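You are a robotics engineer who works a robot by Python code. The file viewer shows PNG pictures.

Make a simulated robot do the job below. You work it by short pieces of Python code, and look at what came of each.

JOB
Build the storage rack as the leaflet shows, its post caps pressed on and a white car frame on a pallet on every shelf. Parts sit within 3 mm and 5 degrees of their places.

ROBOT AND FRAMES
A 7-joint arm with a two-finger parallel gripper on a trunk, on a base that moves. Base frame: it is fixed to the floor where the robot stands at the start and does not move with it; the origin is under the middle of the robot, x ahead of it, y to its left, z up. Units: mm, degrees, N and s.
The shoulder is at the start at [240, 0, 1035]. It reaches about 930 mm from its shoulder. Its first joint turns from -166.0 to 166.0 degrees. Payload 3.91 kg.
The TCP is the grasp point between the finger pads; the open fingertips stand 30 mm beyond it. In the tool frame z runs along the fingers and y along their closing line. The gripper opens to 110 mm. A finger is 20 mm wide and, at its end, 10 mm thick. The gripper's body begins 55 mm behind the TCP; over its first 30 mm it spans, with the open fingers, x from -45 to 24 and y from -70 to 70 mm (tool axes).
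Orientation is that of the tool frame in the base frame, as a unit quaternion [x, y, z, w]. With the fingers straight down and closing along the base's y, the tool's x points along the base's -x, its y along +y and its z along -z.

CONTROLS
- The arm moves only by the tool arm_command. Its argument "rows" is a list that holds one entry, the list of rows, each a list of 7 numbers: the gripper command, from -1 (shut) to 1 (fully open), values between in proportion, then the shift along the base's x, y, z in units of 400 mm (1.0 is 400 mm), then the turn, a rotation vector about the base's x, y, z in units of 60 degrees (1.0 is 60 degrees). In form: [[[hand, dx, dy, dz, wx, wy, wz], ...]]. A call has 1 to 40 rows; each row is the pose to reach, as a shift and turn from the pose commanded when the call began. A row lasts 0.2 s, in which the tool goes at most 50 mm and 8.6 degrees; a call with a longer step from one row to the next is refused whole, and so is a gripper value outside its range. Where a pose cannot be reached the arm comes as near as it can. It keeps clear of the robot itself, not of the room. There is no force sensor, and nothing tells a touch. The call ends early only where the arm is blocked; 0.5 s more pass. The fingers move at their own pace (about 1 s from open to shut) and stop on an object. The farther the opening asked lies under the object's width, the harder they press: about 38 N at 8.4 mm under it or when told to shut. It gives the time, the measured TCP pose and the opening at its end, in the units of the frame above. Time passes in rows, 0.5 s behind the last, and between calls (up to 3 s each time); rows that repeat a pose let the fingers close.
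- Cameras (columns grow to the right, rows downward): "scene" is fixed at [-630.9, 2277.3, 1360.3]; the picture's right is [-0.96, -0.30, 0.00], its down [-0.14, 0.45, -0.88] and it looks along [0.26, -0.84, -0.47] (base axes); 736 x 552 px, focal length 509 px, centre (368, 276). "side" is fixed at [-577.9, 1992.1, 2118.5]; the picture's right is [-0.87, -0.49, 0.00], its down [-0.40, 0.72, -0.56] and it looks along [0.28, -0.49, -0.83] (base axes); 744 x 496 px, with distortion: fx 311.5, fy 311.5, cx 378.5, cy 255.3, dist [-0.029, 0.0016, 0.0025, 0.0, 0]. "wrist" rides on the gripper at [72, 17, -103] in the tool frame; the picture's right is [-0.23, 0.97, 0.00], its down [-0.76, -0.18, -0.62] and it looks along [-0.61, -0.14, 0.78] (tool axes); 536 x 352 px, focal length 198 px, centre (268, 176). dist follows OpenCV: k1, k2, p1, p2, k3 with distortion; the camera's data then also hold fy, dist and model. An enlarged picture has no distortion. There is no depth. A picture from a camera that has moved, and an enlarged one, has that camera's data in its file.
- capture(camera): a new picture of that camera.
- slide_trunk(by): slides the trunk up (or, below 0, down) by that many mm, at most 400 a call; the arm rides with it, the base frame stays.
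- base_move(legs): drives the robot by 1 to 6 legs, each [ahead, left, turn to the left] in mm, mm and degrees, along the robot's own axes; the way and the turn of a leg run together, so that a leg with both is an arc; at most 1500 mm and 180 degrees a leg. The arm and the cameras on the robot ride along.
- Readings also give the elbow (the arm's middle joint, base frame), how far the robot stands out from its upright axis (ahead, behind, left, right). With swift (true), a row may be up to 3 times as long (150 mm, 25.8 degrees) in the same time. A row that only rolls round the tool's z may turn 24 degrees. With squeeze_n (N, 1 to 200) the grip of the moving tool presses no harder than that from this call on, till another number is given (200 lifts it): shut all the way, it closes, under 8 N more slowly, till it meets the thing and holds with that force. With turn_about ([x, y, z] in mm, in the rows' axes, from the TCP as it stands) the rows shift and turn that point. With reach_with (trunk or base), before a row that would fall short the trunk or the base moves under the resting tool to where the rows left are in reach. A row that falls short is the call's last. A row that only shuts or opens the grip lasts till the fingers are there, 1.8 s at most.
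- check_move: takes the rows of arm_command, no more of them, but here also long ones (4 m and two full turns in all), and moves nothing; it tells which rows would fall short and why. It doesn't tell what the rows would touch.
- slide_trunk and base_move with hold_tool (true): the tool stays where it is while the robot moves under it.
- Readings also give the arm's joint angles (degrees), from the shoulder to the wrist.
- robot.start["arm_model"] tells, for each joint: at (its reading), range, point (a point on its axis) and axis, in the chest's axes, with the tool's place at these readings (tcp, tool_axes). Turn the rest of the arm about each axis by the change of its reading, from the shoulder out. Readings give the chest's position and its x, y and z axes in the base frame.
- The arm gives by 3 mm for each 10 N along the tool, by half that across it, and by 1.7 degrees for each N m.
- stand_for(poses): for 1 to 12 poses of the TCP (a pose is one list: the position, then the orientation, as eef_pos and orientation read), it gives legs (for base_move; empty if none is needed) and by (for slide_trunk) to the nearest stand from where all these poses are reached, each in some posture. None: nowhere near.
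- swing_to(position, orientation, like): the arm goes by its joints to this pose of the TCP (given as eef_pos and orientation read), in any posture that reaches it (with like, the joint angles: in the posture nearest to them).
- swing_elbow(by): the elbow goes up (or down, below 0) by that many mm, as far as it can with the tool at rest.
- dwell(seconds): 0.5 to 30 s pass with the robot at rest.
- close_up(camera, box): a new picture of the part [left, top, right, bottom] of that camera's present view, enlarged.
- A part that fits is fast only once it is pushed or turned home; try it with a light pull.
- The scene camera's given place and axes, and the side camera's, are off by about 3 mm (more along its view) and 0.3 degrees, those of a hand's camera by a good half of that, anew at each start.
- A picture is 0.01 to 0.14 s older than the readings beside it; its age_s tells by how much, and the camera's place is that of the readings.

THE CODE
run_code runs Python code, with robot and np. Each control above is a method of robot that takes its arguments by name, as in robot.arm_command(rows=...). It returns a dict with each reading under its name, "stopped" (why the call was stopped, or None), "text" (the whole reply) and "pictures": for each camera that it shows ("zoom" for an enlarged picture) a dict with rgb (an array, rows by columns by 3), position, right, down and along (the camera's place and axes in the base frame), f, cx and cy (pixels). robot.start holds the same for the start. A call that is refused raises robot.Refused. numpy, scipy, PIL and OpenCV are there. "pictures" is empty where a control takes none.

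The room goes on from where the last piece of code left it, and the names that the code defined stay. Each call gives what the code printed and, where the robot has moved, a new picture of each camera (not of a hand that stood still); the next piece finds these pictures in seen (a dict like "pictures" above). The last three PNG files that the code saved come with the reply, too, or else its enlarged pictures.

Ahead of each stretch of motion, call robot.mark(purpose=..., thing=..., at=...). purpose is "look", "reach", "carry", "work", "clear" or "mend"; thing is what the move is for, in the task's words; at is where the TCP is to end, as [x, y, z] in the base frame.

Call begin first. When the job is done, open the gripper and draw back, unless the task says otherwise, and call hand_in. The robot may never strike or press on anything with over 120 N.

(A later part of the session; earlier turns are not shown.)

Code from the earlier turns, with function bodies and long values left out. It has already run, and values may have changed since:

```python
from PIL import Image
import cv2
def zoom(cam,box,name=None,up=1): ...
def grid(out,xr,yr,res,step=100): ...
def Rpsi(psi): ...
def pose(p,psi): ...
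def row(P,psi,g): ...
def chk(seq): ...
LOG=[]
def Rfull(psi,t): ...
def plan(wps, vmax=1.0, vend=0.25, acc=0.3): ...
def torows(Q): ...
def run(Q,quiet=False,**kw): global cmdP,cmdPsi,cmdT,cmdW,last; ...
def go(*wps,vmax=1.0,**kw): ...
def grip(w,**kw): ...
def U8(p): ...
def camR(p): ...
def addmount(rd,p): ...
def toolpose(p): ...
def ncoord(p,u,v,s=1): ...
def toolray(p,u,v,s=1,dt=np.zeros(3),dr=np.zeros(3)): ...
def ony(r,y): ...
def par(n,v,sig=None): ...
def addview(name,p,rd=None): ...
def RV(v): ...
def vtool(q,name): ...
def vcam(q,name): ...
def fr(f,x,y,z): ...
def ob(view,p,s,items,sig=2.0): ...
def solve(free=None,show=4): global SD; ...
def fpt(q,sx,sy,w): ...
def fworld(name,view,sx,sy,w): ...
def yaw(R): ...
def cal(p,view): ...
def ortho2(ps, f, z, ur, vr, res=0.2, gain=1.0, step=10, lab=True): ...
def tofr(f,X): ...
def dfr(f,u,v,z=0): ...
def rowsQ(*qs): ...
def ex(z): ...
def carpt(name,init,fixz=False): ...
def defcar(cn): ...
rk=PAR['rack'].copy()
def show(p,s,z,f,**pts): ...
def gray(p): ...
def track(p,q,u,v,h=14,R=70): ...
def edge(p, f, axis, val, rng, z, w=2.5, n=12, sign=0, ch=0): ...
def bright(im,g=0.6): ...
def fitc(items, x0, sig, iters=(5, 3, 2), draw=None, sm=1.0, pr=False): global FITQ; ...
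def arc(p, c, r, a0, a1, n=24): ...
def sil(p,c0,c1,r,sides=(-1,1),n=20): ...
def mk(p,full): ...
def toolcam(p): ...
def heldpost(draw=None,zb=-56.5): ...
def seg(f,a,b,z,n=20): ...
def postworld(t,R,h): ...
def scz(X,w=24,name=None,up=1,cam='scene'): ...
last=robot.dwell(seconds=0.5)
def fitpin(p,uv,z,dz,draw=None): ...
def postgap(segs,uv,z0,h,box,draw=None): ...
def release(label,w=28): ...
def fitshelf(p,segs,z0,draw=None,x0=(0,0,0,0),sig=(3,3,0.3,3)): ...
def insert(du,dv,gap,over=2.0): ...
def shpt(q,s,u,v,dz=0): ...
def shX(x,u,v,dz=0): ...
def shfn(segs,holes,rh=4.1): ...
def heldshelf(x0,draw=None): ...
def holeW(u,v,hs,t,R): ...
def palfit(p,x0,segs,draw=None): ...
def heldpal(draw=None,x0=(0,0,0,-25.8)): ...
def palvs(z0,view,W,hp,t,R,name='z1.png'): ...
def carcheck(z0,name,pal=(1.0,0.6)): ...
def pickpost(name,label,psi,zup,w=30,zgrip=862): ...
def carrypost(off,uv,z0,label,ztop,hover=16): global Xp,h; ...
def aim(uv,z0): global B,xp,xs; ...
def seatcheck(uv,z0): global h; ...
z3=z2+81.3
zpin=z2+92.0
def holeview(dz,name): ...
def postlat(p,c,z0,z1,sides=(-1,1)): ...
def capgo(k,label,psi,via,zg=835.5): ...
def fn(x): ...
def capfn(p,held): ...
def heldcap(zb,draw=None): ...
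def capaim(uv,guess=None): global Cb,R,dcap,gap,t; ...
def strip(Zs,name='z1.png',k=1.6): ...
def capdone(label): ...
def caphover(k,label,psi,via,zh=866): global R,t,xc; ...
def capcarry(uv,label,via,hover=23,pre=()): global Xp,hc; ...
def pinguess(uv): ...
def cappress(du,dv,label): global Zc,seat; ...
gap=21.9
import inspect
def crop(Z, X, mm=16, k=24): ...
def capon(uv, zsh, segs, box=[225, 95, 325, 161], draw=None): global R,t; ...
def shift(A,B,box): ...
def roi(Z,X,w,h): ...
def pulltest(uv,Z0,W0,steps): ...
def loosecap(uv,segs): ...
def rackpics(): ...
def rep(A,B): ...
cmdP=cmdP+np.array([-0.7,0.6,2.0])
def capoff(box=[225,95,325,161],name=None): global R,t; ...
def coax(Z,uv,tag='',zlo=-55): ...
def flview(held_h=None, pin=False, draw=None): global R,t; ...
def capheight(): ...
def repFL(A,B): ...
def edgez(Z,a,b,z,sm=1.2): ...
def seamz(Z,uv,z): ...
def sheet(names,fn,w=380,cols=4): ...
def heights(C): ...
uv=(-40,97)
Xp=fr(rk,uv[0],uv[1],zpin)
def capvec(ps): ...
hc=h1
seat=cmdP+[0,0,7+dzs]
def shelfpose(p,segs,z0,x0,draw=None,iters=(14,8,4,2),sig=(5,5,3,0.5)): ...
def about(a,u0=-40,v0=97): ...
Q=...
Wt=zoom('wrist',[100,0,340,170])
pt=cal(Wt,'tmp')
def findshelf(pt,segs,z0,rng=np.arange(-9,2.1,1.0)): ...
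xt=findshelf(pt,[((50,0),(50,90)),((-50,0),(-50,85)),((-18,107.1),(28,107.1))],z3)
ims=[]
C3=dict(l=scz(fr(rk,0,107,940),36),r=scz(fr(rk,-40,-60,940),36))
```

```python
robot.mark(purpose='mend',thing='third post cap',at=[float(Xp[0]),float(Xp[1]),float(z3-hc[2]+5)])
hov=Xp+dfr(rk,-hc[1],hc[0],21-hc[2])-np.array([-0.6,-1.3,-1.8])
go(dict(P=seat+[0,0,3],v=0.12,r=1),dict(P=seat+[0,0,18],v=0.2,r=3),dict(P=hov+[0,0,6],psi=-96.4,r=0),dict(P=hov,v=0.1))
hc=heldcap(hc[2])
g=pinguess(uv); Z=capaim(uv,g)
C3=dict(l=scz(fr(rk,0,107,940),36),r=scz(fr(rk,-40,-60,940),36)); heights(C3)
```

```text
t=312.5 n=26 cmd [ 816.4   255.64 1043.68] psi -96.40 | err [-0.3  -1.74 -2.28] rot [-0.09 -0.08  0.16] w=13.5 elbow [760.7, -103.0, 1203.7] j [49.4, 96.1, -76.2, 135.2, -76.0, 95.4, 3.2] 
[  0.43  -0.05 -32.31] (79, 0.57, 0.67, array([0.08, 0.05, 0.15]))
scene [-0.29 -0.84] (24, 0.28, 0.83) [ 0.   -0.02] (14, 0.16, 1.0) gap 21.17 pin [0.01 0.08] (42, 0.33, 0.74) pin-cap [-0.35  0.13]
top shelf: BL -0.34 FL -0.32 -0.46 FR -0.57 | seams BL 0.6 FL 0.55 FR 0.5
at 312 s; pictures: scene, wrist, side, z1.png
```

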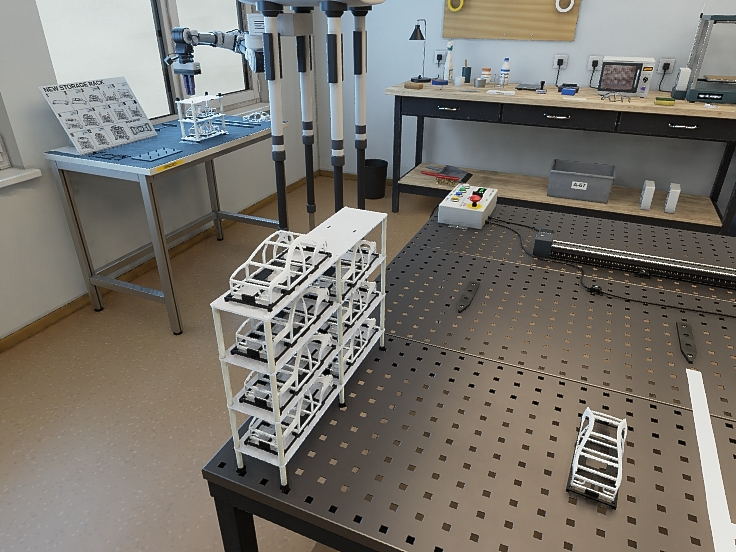

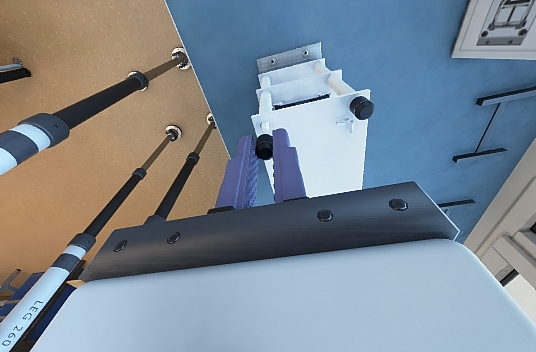

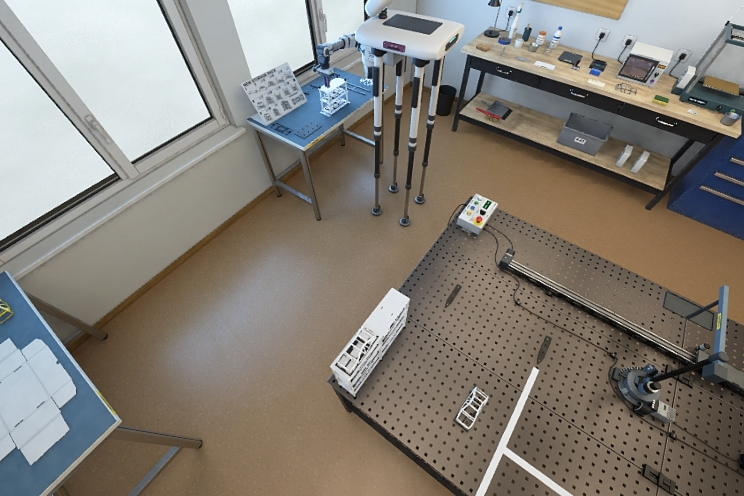

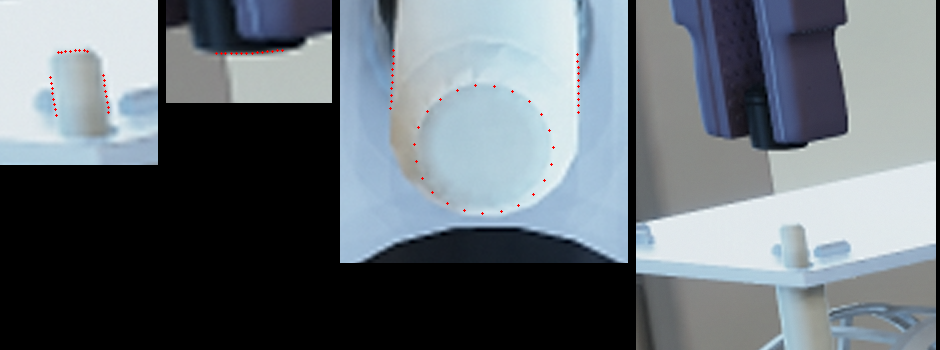

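```python
P1=cmdP+dfr(rk,-0.3,0.2); seat=np.r_[P1[:2],cmdP[2]-(gap-0.2+11)]
go(dict(P=P1+[0,0,-14],v=0.25,r=2),dict(P=seat+[0,0,3.6],v=0.09))
Zc=[scz(Xp+[0,0,-5],20)]
grip(24)
Zc.append(scz(Xp+[0,0,-5],20))
def ruler(Zk,uv_):
    X=fr(rk,*uv_,z3); im=crop(Zk,X+[0,0,4],mm=18,k=14)
    for z in range(-12,22,2):
        y=int((18-(z-4))*14); cv2.line(im,(0,y),(20 if z else 90,y),(255,0,0),1); cv2.putText(im,str(z),(22,y+4),0,0.4,(255,0,0),1)
    return im
Image.fromarray(bright(np.hstack([ruler(Zc[0],uv),ruler(Zc[1],uv),ruler(Zc[1],(40,97))]),0.8)).save('z1.png')
```

```text
t=313.7 n=5 cmd [ 816.12  255.87 1015.31] psi -96.40 | err [-0.72 -2.37 -2.51] rot [-0.09 -0.08  0.16] w=13.5 elbow [762.1, -102.5, 1191.1] j [49.5, 94.3, -80.6, 136.3, -80.3, 93.4, 3.5] 
t=314.5 n=1 cmd [ 816.12  255.87 1015.31] psi -96.40 | err [-0.82 -2.37 -2.31] rot [-0.09 -0.08  0.16] w=23.8 elbow [762.1, -102.5, 1191.1] j [49.5, 94.3, -80.5, 136.3, -80.3, 93.4, 3.5]
at 315 s; pictures: scene, wrist, side, z1.png
```

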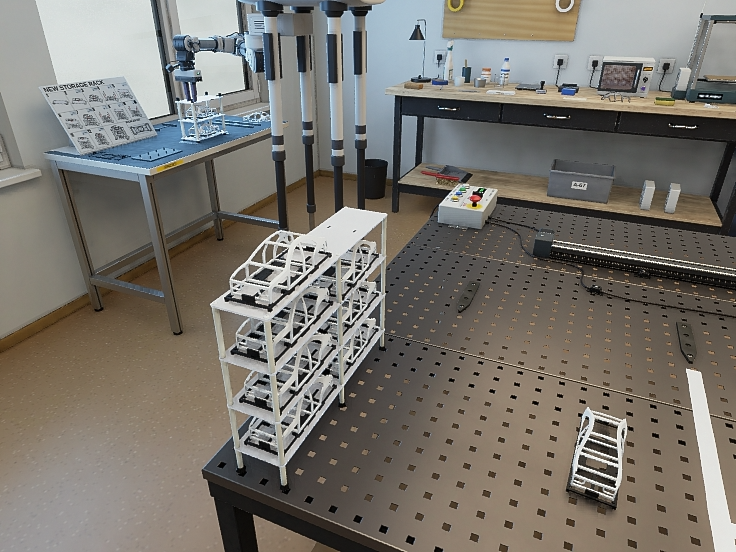

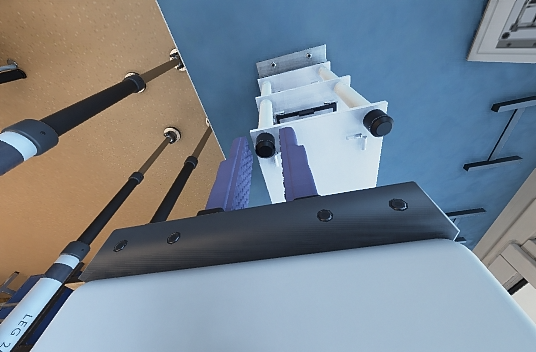

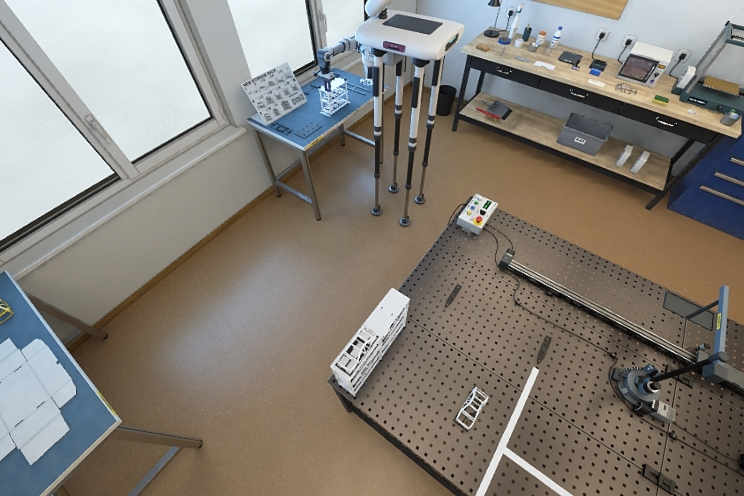

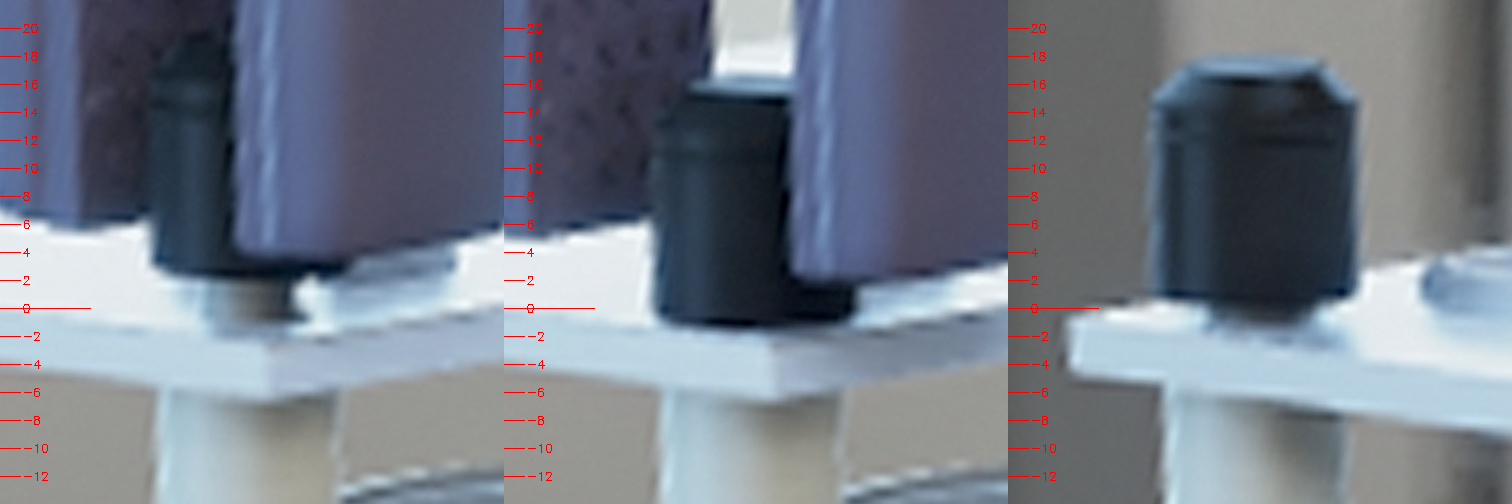

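```python
d=capoff()
robot.mark(purpose='mend',thing='third post cap',at=[840.0,205.0,1013.0])
P0=cmdP+np.r_[d[0],0,0]
run(rowsQ((P0,23.8),(P0,0)),squeeze_n=38)
hcN=heldcap(-35.0)
Ppark=P0+dfr(rk,35,-45)
go(dict(P=P0+[0,0,11],v=0.2,r=2),dict(P=P0+[0,0,22],v=0.3,r=6),dict(P=Ppark+[0,0,22],v=0.6,r=8),dict(P=Ppark+[0,0,6],v=0.25,r=2),dict(P=Ppark+[0,0,-0.2],v=0.1))
grip(26)
Npark=np.array(last['eef_pos'])
Pb=np.r_[895.6,246.4,1016.2]
robot.mark(purpose='mend',thing='first post cap',at=[895.4,244.8,1014.0])
go(dict(P=np.r_[Ppark[:2],1042],r=8,v=0.4),dict(P=np.r_[Pb[:2],1042],r=8,v=0.6),dict(P=Pb+[0,0,12],v=0.2,r=2),dict(P=Pb,v=0.15))
d=capoff(name='z2.png')
```

```text
[815.54 253.14] (40, 0.16, 1.0, array([0.04, 0.04]))
cap - tcp [-0.09 -0.63] [ 815.63  253.77 1013.2 ]
t=315.4 n=2 cmd [ 816.03  255.87 1015.31] psi -96.40 | err [-0.63 -2.37 -2.31] rot [-0.09 -0.08  0.16] w=13.5 elbow [762.1, -102.5, 1191.1] j [49.5, 94.3, -80.5, 136.3, -80.3, 93.4, 3.5] 
[  0.55  -0.09 -35.02] (75, 0.32, 0.81, array([0.08, 0.05, 0.14]))
t=317.1 n=7 cmd [ 845.8   207.25 1015.11] psi -96.40 | err [-0.7  -2.05 -1.61] rot [-0.09 -0.08  0.16] w=13.4 elbow [726.1, -135.8, 1183.2] j [57.1, 93.0, -80.5, 133.3, -81.5, 94.9, -7.2] 
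t=317.9 n=1 cmd [ 845.8   207.25 1015.11] psi -96.40 | err [-0.8  -2.15 -1.71] rot [ 0.08 -0.09  0.16] w=25.3 elbow [726.1, -135.8, 1183.2] j [57.1, 93.0, -80.5, 133.3, -81.5, 94.9, -7.2] 
t=319.7 n=7 cmd [ 895.6  246.4 1016.2] psi -96.40 | err [-0.6 -2.1 -2.2] rot [-0.09 -0.08  0.16] w=25.3 elbow [772.2, -94.2, 1185.9] j [47.7, 94.3, -82.5, 123.0, -82.5, 94.0, -8.2] 
[895.34 244.3 ] (40, 0.16, 1.0, array([0.04, 0.04]))
cap - tcp [ 0.34 -0.09] [ 895.    244.4  1013.94]
at 320 s; pictures: scene, wrist, side, z2.png
```

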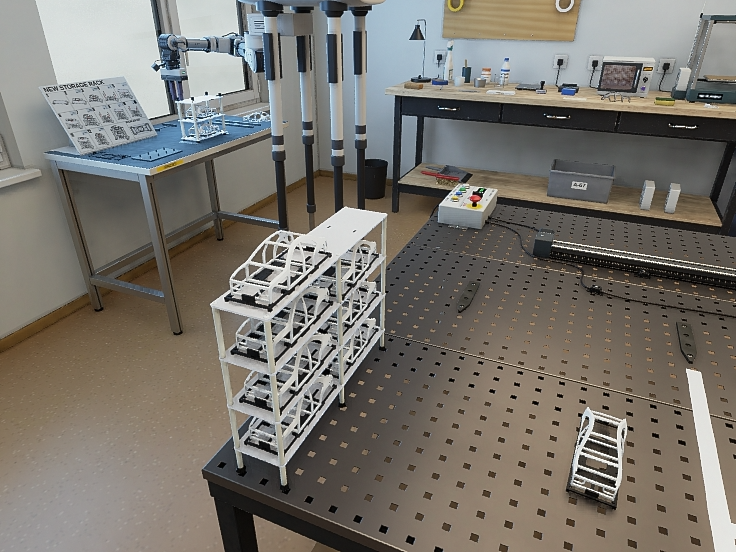

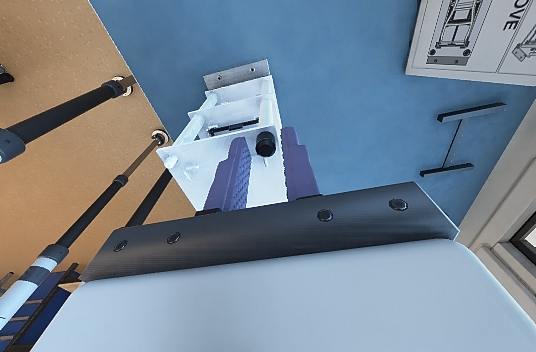

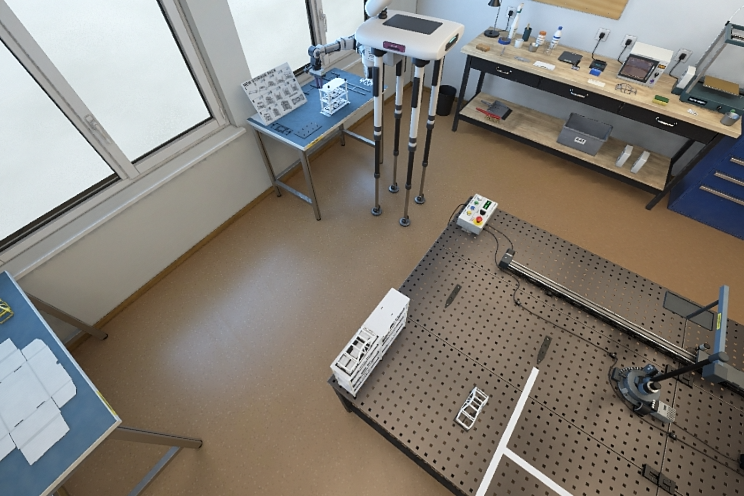

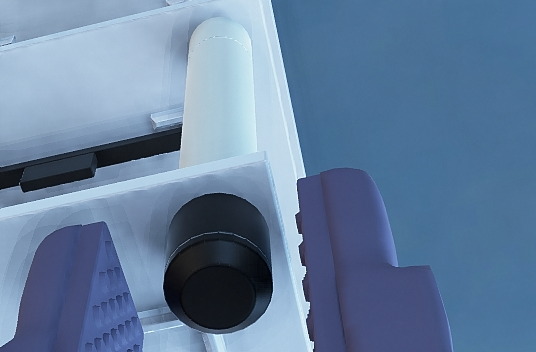

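```python
seat=Pb+[0.3,0,0]
run(rowsQ((seat,25.3),(seat,0)),squeeze_n=38)
run(rowsQ((seat+[0,0,1.5],0),(seat+[0,0,3.5],0)))
C1=dict(l=scz(fr(rk,0,107,940),36),r=scz(fr(rk,-40,-60,940),36)); heights(C1)
Image.fromarray(cv2.resize(U8(C1['l'])[20:480,180:600],None,fx=1.8,fy=1.8,interpolation=cv2.INTER_CUBIC)).save('z1.png')
```

```text
t=320.9 n=2 cmd [ 895.9  246.4 1016.2] psi -96.40 | err [-1.1 -2.1 -2.1] rot [ 0.08 -0.09  0.16] w=13.8 elbow [772.2, -94.2, 1185.9] j [47.7, 94.3, -82.5, 123.0, -82.5, 94.0, -8.2] 
t=321.8 n=2 cmd [ 895.9  246.4 1019.7] psi -96.40 | err [ 0. -3. -1.] rot [ 0.08 -0.09  0.16] w=13.8 elbow [769.4, -93.2, 1188.1] j [47.6, 94.6, -82.0, 122.7, -81.9, 94.3, -8.3] 
top shelf: BL -0.34 FL -0.31 -0.42 FR -0.52 | seams BL 0.6 FL 0.55 FR 0.5
at 322 s; pictures: scene, wrist, side, z1.png
```

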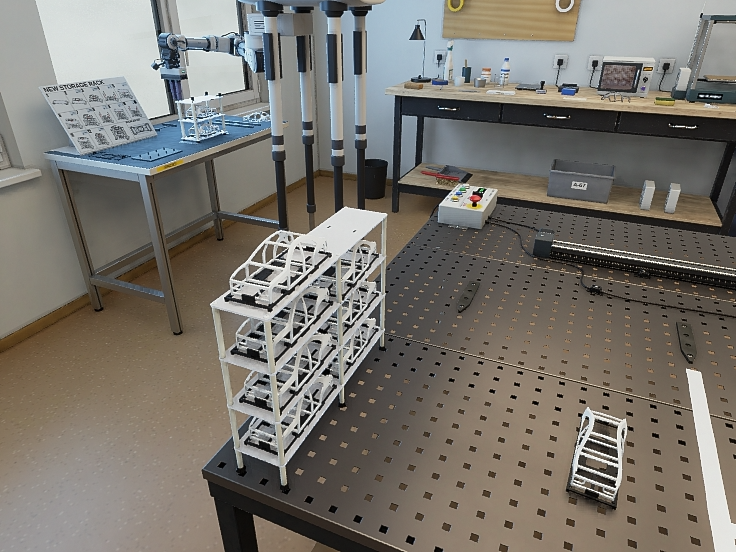

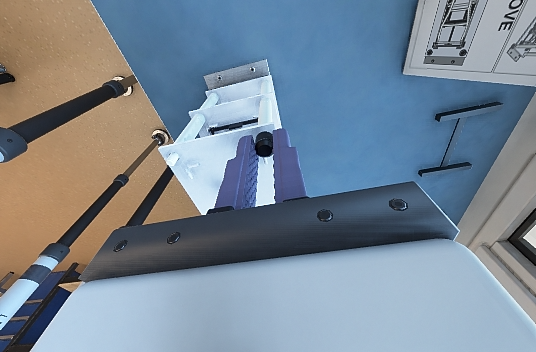

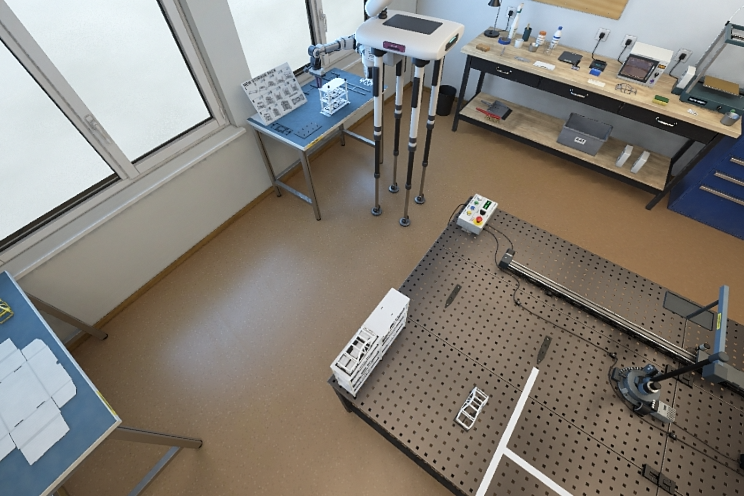

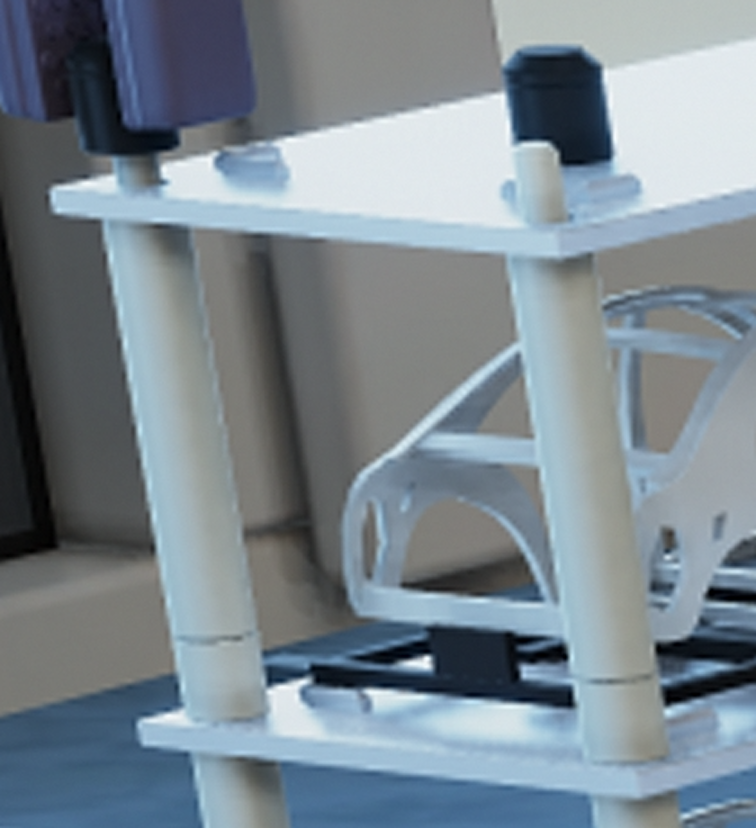

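```python
hc=heldcap(-34.5)
def caphov(uv,label,purpose='mend',zc=1046,hover=20,via=()):
    global Xp,hc
    Xp=fr(rk,uv[0],uv[1],zpin); hov=Xp+dfr(rk,-hc[1],hc[0],hover-hc[2])-np.array([-0.5,-1.9,-2.1])
    robot.mark(purpose=purpose,thing=label,at=[float(Xp[0]),float(Xp[1]),float(z3-hc[2])])
    zc=max(zc,hov[2]+4)
    go(dict(P=cmdP+[0,0,10],v=0.2,r=2),dict(P=np.r_[cmdP[:2],zc],v=0.5,r=10),*via,dict(P=np.r_[hov[:2],zc],r=2),dict(P=hov,v=0.08))
    hc=heldcap(hc[2]); return capaim(uv,pinguess(uv))
uv=(-40,97); Z=caphov(uv,'first post cap')
```

```text
[ -0.6   -0.08 -34.55] (76, 0.3, 0.8, array([0.09, 0.04, 0.17]))
t=323.4 n=6 cmd [ 816.25  255.33 1045.25] psi -96.40 | err [-0.85 -2.63 -3.25] rot [ 0.08 -0.09  0.16] w=13.8 elbow [759.3, -103.2, 1210.4] j [49.7, 97.0, -75.7, 135.0, -75.0, 95.0, 2.9] 
[ -0.58  -0.07 -34.58] (72, 0.36, 0.81, array([0.08, 0.05, 0.15]))
scene [-0.3  -0.18] (24, 0.37, 0.83) [-0.    0.04] (14, 0.52, 1.0) gap 19.13 pin [-0.57 -0.12] (36, 0.2, 0.86) pin-cap [-0.14 -0.25]
at 323 s; pictures: scene, wrist, side, z1.png
```

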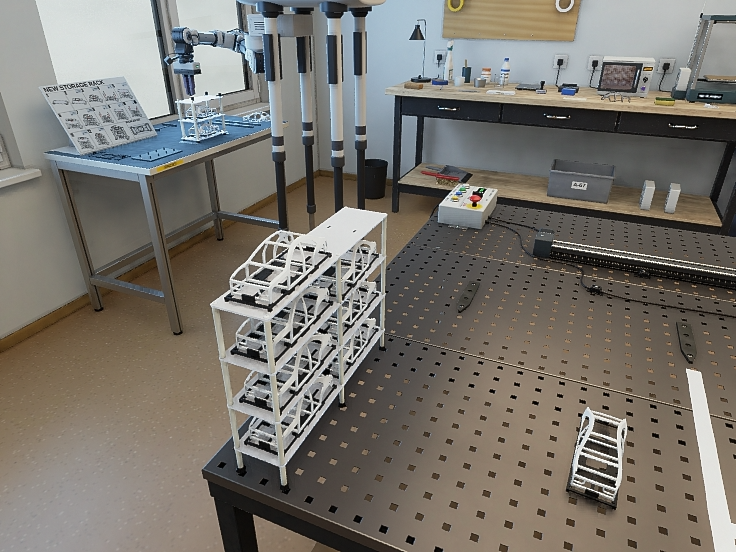

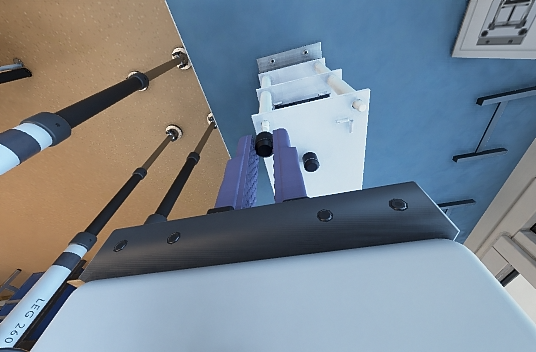

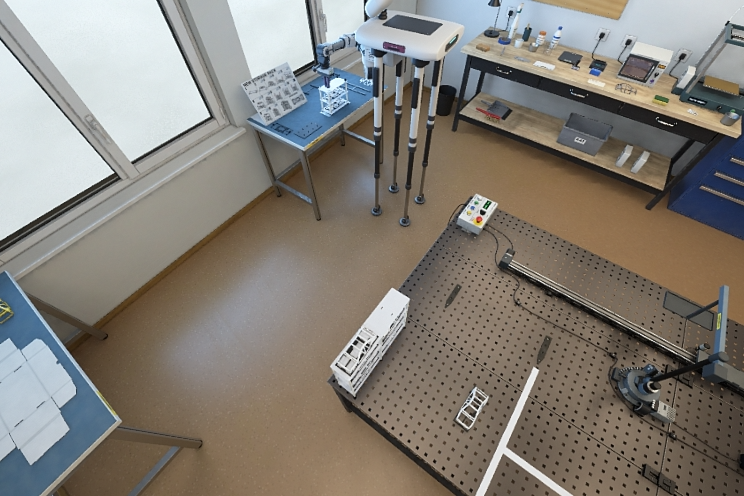

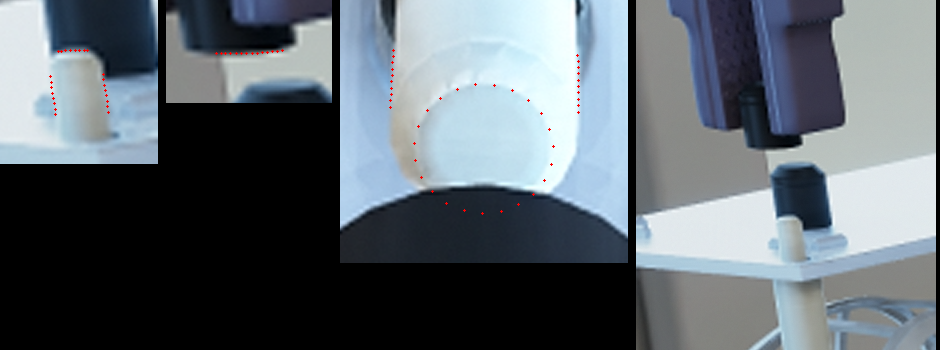

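```python
def droptest(uv,du,dv,h=3.0,w=24):
    global seat
    P1=cmdP+dfr(rk,du,dv); seat=np.r_[P1[:2],z3-hc[2]+2.2]
    go(dict(P=P1+[0,0,-13],v=0.25,r=2),dict(P=seat+[0,0,h],v=0.09))
    Zc=[scz(Xp+[0,0,-5],20)]; grip(w); Zc.append(scz(Xp+[0,0,-5],20))
    Image.fromarray(bright(np.hstack([ruler(Zc[0],uv),ruler(Zc[1],uv)]),0.8)).save('z1.png')
droptest(uv,-0.1,0.0)
```

```text
t=324.8 n=5 cmd [ 816.15  255.34 1017.68] psi -96.40 | err [ 0.85 -1.14 -1.18] rot [ 0.08 -0.09  0.16] w=13.8 elbow [762.8, -104.2, 1194.5] j [49.7, 95.4, -79.8, 136.0, -79.0, 93.2, 3.1] 
t=325.6 n=1 cmd [ 816.15  255.34 1017.68] psi -96.40 | err [ 0.75 -1.04 -1.08] rot [ 0.08 -0.09  0.16] w=23.9 elbow [762.8, -104.2, 1194.5] j [49.7, 95.4, -79.8, 136.0, -79.0, 93.2, 3.1]
at 326 s; pictures: scene, wrist, side, z1.png
```

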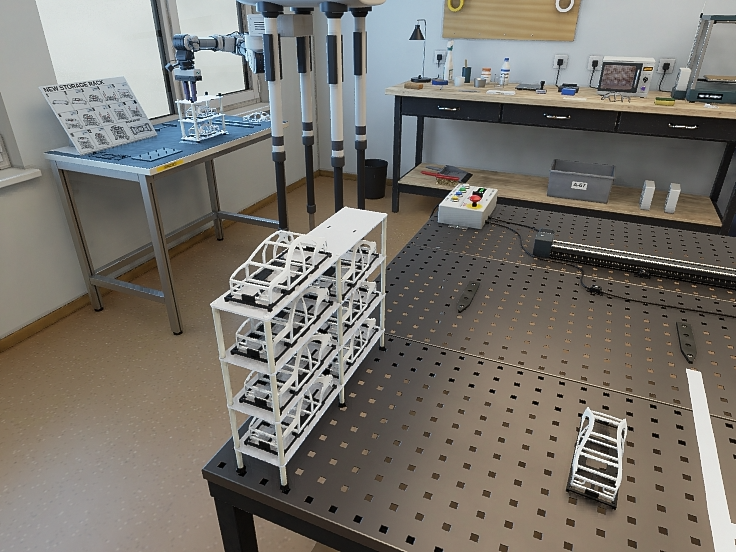

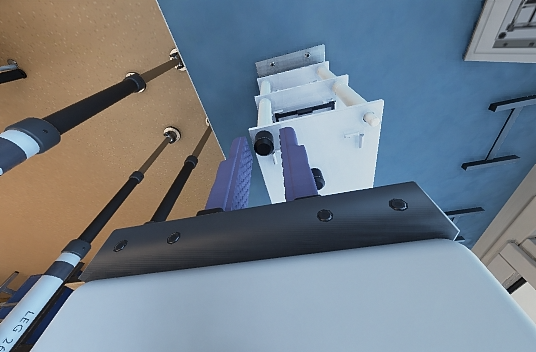

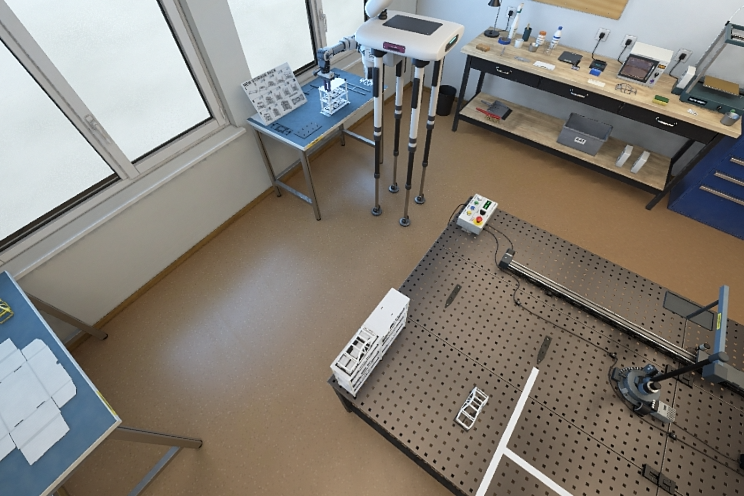

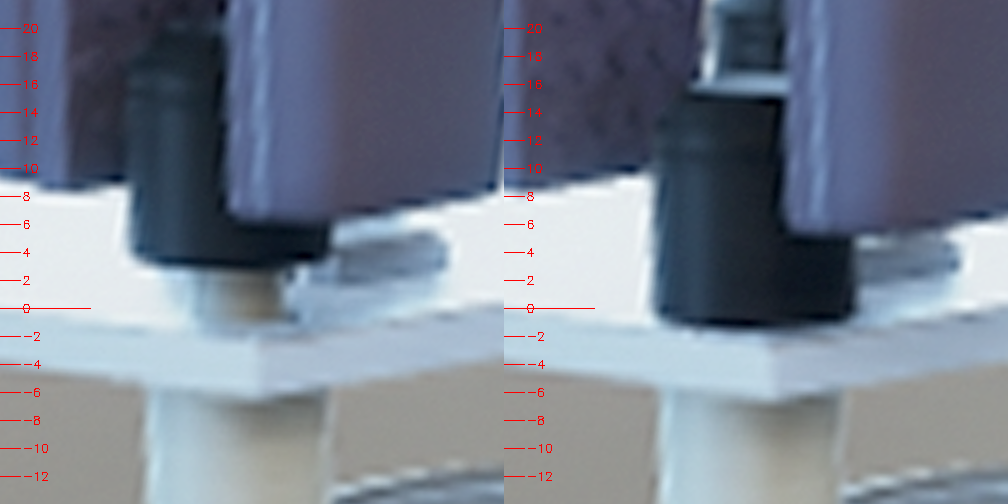

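```python
robot.mark(purpose='mend',thing='third post cap',at=[float(Npark[0]),float(Npark[1]),1013.0])
go(dict(P=np.r_[cmdP[:2],1040],r=8,v=0.4,w=26),dict(P=np.r_[Ppark[:2],1040],r=8,v=0.6),dict(P=Ppark+[0,0,12],v=0.2,r=2),dict(P=Ppark,v=0.15))
d=capoff(); assert np.abs(d).max()<2.2
P0=cmdP+np.r_[d*0.8,0]
run(rowsQ((P0,26),(P0,0)),squeeze_n=38)
hc=heldcap(-35.0)
uv=(40,97); Z=caphov(uv,'third post cap')
```

```text
t=327.2 n=6 cmd [ 845.8   207.25 1015.31] psi -96.40 | err [ 0.4  -1.55 -1.51] rot [ 0.08 -0.09  0.16] w=25.9 elbow [728.5, -131.1, 1179.9] j [57.0, 93.1, -80.1, 133.0, -81.1, 95.0, -7.3] 
[845.75 204.36] (40, 0.13, 1.0, array([0.04, 0.04]))
cap - tcp [-1.26 -0.92] [ 847.02  205.27 1013.4 ]
t=328.1 n=2 cmd [ 844.79  206.52 1015.31] psi -96.40 | err [-1.29 -2.12 -2.51] rot [ 0.08 -0.09  0.16] w=13.7 elbow [727.0, -134.4, 1178.1] j [57.3, 93.1, -80.0, 133.4, -81.0, 95.0, -7.2] 
[ -0.1   -0.04 -34.98] (75, 0.53, 0.69, array([0.08, 0.04, 0.14]))
t=329.7 n=6 cmd [ 895.77  246.91 1045.69] psi -96.40 | err [-0.77 -2.01 -2.69] rot [ 0.08 -0.09  0.16] w=13.6 elbow [770.5, -90.7, 1203.2] j [47.4, 96.5, -78.6, 121.8, -78.5, 96.2, -8.3] 
[ -0.05  -0.04 -34.99] (73, 0.33, 0.86, array([0.07, 0.04, 0.14]))
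scene [-0.2  -0.06] (24, 0.19, 1.0) [0.   0.26] (14, 0.25, 1.0) gap 19.83 pin [ 0.49 -0.47] (37, 0.45, 0.81) pin-cap [ 0.59 -0.67]
at 330 s; pictures: scene, wrist, side, z1.png
```

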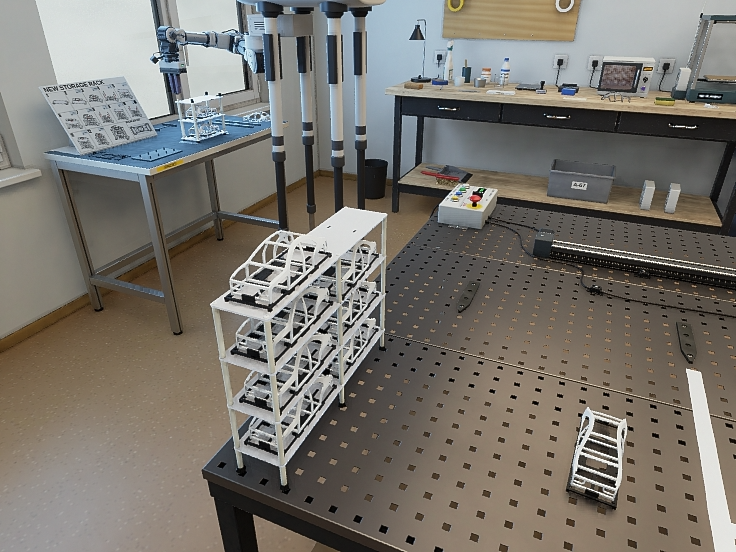

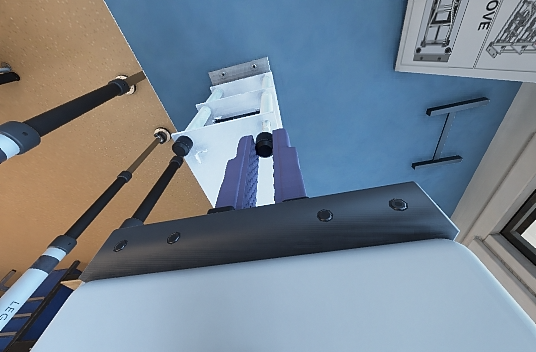

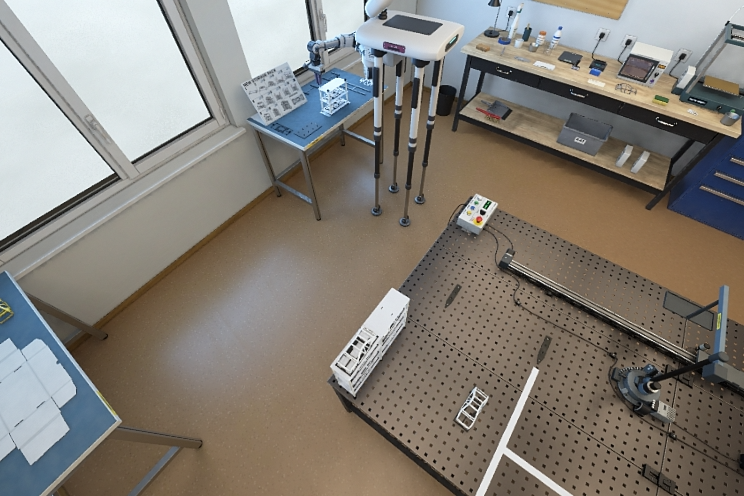

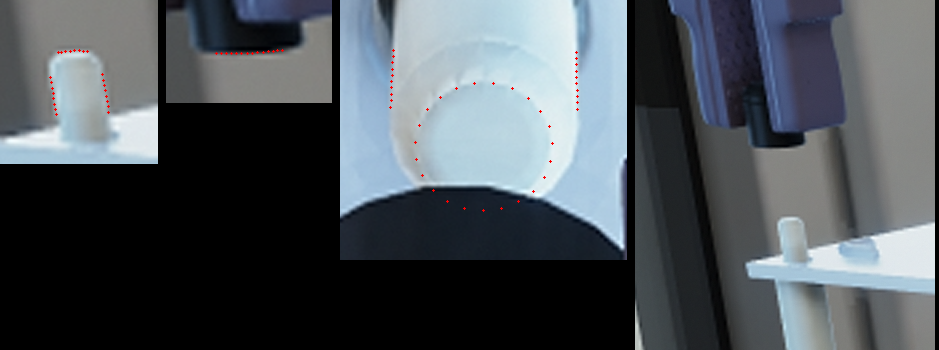

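```python
droptest(uv,0.45,-0.4)
```

```text
t=331.1 n=5 cmd [ 896.18  246.46 1018.1 ] psi -96.40 | err [-1.18 -1.36 -1.5 ] rot [ 0.08 -0.09  0.16] w=13.6 elbow [772.7, -91.9, 1189.4] j [47.7, 94.7, -82.0, 122.7, -81.8, 94.2, -8.4] 
t=331.8 n=1 cmd [ 896.18  246.46 1018.1 ] psi -96.40 | err [-1.28 -1.26 -1.3 ] rot [ 0.08 -0.09  0.16] w=23.4 elbow [772.7, -91.9, 1189.4] j [47.7, 94.7, -81.9, 122.7, -81.8, 94.2, -8.4]
at 332 s; pictures: scene, wrist, side, z1.png
```

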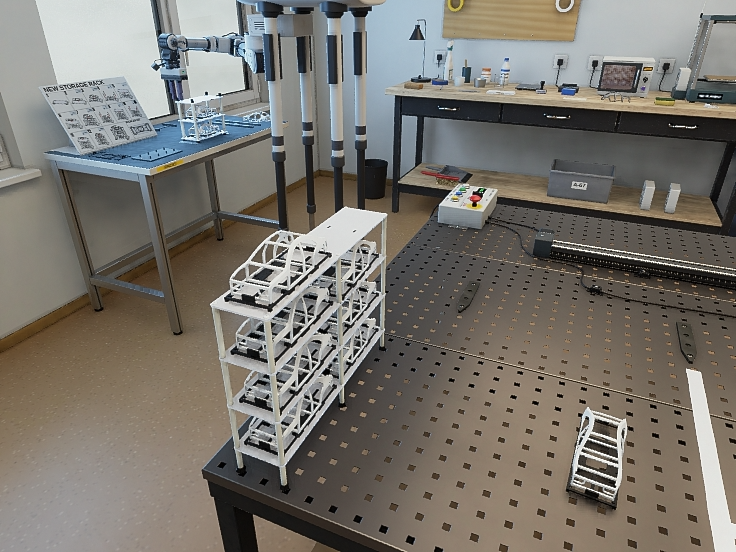

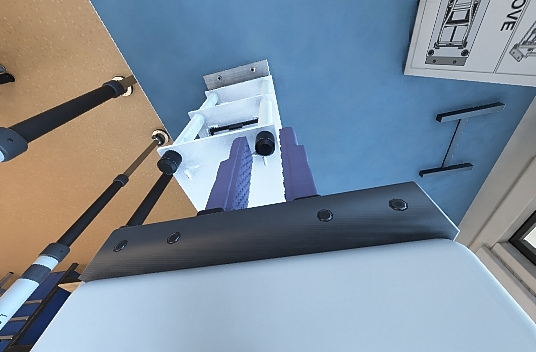

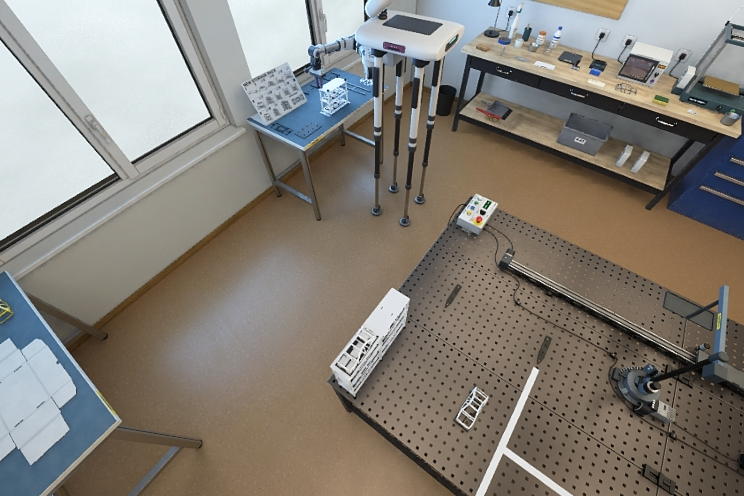

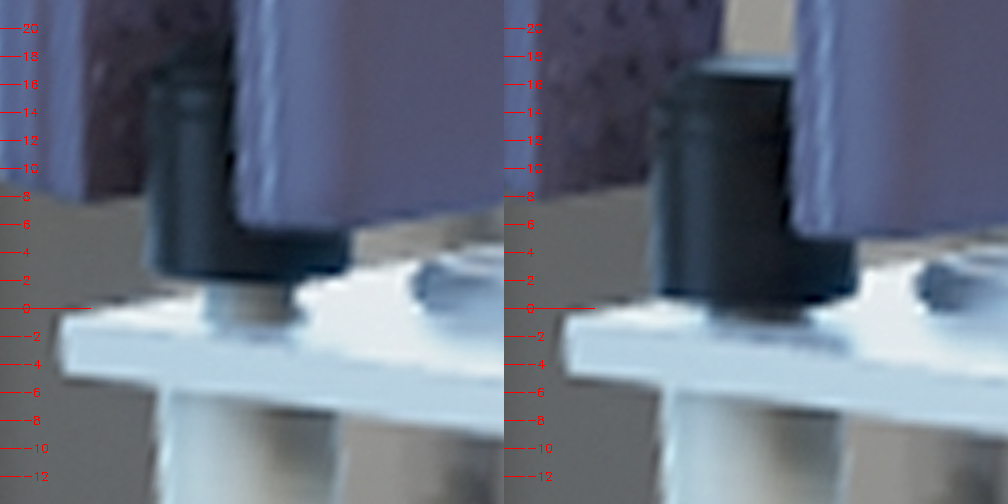

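```python
import types
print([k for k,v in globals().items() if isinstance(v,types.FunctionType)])
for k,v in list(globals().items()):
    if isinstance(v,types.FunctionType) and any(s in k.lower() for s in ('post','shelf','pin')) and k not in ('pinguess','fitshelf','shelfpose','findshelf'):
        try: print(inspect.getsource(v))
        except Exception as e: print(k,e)
for i,(P,ps,E,e,w) in enumerate(LOG[:86]):
    print(i,P,round(ps,1),'err',E-P,'w',w)
Image.fromarray(np.zeros((8,8,3),np.uint8)).save('z1.png')
```

```text
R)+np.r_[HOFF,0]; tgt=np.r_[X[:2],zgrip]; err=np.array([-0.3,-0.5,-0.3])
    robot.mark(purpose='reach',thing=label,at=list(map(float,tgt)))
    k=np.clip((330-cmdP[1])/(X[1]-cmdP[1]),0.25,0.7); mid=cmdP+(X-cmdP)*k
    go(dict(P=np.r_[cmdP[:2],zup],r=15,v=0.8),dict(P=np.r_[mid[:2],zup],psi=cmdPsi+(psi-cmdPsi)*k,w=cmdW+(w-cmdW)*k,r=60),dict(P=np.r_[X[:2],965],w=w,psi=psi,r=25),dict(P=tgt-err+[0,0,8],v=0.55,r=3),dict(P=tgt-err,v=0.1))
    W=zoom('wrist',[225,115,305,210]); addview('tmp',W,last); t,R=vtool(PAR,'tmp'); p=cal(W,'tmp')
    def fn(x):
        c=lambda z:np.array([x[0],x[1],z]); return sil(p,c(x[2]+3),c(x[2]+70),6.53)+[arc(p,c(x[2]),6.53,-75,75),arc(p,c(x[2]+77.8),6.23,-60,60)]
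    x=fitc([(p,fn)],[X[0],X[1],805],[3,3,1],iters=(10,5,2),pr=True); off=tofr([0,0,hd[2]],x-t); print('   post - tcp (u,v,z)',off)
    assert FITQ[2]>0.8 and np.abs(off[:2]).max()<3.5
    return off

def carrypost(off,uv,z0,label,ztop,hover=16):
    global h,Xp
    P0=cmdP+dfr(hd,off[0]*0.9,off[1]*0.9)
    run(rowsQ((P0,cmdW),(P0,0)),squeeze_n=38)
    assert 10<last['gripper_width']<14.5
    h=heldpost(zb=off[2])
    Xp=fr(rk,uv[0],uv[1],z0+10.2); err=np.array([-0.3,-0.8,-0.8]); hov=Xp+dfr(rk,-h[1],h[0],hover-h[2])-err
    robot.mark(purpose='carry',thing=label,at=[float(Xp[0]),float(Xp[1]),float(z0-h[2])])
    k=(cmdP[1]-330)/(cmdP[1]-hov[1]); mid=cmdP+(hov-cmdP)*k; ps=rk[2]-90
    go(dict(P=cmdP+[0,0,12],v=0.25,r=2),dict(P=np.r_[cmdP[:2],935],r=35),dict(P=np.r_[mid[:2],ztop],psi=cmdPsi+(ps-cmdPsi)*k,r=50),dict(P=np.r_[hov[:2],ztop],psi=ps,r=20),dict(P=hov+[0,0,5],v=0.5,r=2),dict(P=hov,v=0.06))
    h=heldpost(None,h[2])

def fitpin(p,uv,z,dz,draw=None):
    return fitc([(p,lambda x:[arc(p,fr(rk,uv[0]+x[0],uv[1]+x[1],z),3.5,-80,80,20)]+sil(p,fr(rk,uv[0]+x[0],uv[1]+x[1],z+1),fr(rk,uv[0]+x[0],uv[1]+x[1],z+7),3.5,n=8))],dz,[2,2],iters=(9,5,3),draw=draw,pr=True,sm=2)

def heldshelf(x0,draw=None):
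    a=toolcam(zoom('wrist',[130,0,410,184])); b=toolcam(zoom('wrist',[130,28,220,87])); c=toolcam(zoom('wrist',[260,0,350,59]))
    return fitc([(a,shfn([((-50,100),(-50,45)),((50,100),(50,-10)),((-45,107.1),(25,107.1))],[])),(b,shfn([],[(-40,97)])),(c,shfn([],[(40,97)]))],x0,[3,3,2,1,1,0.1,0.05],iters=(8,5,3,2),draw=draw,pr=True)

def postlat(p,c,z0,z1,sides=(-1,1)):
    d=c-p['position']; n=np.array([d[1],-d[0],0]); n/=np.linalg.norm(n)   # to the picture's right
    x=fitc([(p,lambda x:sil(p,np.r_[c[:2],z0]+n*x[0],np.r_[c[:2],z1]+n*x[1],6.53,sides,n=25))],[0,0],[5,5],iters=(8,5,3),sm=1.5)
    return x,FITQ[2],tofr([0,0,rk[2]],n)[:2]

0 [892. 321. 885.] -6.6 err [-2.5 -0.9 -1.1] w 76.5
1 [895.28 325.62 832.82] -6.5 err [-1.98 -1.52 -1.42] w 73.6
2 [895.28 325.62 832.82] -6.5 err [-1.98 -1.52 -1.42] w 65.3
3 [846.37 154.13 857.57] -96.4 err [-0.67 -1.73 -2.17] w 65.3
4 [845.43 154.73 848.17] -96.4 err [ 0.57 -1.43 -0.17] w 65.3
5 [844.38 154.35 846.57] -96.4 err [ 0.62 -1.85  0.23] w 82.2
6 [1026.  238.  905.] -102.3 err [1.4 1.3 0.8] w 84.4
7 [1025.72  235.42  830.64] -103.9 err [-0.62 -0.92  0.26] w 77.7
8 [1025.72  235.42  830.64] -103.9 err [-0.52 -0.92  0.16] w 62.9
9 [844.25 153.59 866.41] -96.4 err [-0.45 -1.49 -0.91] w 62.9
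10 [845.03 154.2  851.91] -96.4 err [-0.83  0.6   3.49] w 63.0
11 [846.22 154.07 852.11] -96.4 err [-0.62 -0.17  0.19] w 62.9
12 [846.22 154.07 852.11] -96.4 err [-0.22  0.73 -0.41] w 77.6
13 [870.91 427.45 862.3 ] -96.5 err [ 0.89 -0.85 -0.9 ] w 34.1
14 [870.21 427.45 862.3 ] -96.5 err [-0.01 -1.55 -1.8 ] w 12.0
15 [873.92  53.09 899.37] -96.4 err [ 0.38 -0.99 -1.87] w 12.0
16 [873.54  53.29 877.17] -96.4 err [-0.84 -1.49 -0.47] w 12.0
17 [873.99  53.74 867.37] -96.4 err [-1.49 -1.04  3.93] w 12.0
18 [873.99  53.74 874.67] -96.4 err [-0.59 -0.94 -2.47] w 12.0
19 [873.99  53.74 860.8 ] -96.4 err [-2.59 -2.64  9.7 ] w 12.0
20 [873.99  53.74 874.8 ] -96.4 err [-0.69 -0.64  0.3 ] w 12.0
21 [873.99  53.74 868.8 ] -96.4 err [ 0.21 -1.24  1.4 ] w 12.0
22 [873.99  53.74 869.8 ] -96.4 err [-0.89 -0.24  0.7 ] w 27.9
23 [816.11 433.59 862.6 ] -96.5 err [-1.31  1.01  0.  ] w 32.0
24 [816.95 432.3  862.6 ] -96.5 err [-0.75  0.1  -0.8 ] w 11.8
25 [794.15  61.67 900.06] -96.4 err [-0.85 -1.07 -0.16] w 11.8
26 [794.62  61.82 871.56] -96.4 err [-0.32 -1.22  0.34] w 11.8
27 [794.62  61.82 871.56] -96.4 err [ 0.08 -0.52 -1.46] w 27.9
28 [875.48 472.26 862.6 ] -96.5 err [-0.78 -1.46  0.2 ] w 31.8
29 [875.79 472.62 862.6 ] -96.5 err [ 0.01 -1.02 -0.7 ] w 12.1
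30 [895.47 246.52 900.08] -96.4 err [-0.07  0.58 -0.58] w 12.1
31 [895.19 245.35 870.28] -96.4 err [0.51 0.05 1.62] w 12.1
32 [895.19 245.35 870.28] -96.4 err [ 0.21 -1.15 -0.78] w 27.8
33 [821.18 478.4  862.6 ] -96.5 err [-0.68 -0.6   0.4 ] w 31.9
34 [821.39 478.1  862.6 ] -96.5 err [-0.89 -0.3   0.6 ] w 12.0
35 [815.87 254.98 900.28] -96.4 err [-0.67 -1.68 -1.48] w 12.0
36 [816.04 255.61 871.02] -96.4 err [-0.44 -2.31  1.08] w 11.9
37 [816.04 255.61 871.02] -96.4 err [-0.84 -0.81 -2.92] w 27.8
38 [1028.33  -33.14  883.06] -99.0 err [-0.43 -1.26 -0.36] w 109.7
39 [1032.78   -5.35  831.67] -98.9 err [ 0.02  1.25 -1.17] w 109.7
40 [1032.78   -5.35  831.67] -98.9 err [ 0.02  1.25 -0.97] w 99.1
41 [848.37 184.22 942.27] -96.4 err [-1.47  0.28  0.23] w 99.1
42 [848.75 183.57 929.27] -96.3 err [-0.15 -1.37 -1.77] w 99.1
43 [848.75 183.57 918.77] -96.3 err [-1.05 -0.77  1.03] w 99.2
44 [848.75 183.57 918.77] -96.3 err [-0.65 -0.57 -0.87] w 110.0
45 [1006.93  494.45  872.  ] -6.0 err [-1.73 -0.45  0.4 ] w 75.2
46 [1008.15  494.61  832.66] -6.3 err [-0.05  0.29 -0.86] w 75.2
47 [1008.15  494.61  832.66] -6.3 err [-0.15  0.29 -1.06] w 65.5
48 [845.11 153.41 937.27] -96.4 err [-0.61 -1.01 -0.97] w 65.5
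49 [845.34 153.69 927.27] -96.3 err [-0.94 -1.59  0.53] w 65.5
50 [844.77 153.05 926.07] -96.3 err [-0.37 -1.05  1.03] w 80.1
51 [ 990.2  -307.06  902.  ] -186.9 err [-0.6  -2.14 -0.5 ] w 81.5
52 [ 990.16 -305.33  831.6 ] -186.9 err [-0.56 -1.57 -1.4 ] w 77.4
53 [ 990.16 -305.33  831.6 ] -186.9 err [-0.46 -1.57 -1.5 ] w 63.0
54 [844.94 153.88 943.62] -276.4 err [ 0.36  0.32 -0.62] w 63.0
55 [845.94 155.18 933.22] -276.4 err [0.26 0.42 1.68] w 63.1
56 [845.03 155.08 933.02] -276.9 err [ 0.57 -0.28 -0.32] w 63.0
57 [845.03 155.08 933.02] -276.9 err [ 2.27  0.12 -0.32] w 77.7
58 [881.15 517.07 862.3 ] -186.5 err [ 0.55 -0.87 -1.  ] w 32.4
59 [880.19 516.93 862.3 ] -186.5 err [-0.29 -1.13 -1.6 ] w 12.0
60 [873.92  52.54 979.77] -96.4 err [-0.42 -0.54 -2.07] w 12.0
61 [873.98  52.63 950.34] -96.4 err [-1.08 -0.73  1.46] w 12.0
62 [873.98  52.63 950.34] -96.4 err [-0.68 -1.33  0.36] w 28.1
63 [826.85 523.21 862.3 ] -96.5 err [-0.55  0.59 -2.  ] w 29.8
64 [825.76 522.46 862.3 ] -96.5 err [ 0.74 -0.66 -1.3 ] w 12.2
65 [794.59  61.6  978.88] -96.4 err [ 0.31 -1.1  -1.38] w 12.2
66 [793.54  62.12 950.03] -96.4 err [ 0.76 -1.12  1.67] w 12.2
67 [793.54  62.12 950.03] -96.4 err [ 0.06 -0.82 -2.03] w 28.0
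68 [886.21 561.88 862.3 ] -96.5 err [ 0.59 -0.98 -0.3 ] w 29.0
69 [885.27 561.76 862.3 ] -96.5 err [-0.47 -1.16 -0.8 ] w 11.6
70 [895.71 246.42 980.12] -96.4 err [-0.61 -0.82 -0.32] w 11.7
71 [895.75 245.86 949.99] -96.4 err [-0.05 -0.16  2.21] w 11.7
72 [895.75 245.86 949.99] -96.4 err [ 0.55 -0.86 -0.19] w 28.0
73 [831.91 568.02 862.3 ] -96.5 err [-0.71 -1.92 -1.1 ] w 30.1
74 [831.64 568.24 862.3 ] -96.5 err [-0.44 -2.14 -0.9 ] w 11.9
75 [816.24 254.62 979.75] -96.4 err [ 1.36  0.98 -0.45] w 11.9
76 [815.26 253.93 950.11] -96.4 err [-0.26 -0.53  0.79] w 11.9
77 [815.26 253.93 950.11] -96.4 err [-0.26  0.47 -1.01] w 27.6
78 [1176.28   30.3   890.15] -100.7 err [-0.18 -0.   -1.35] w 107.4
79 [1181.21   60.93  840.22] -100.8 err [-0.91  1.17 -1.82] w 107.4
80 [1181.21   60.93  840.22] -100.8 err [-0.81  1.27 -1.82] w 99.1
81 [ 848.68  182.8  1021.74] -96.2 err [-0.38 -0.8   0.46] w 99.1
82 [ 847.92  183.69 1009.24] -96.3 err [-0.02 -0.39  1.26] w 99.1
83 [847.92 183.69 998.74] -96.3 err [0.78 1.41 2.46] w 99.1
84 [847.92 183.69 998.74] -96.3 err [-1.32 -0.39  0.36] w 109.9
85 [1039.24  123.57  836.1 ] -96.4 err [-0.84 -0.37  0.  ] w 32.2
at 332 s; pictures: z1.png
```

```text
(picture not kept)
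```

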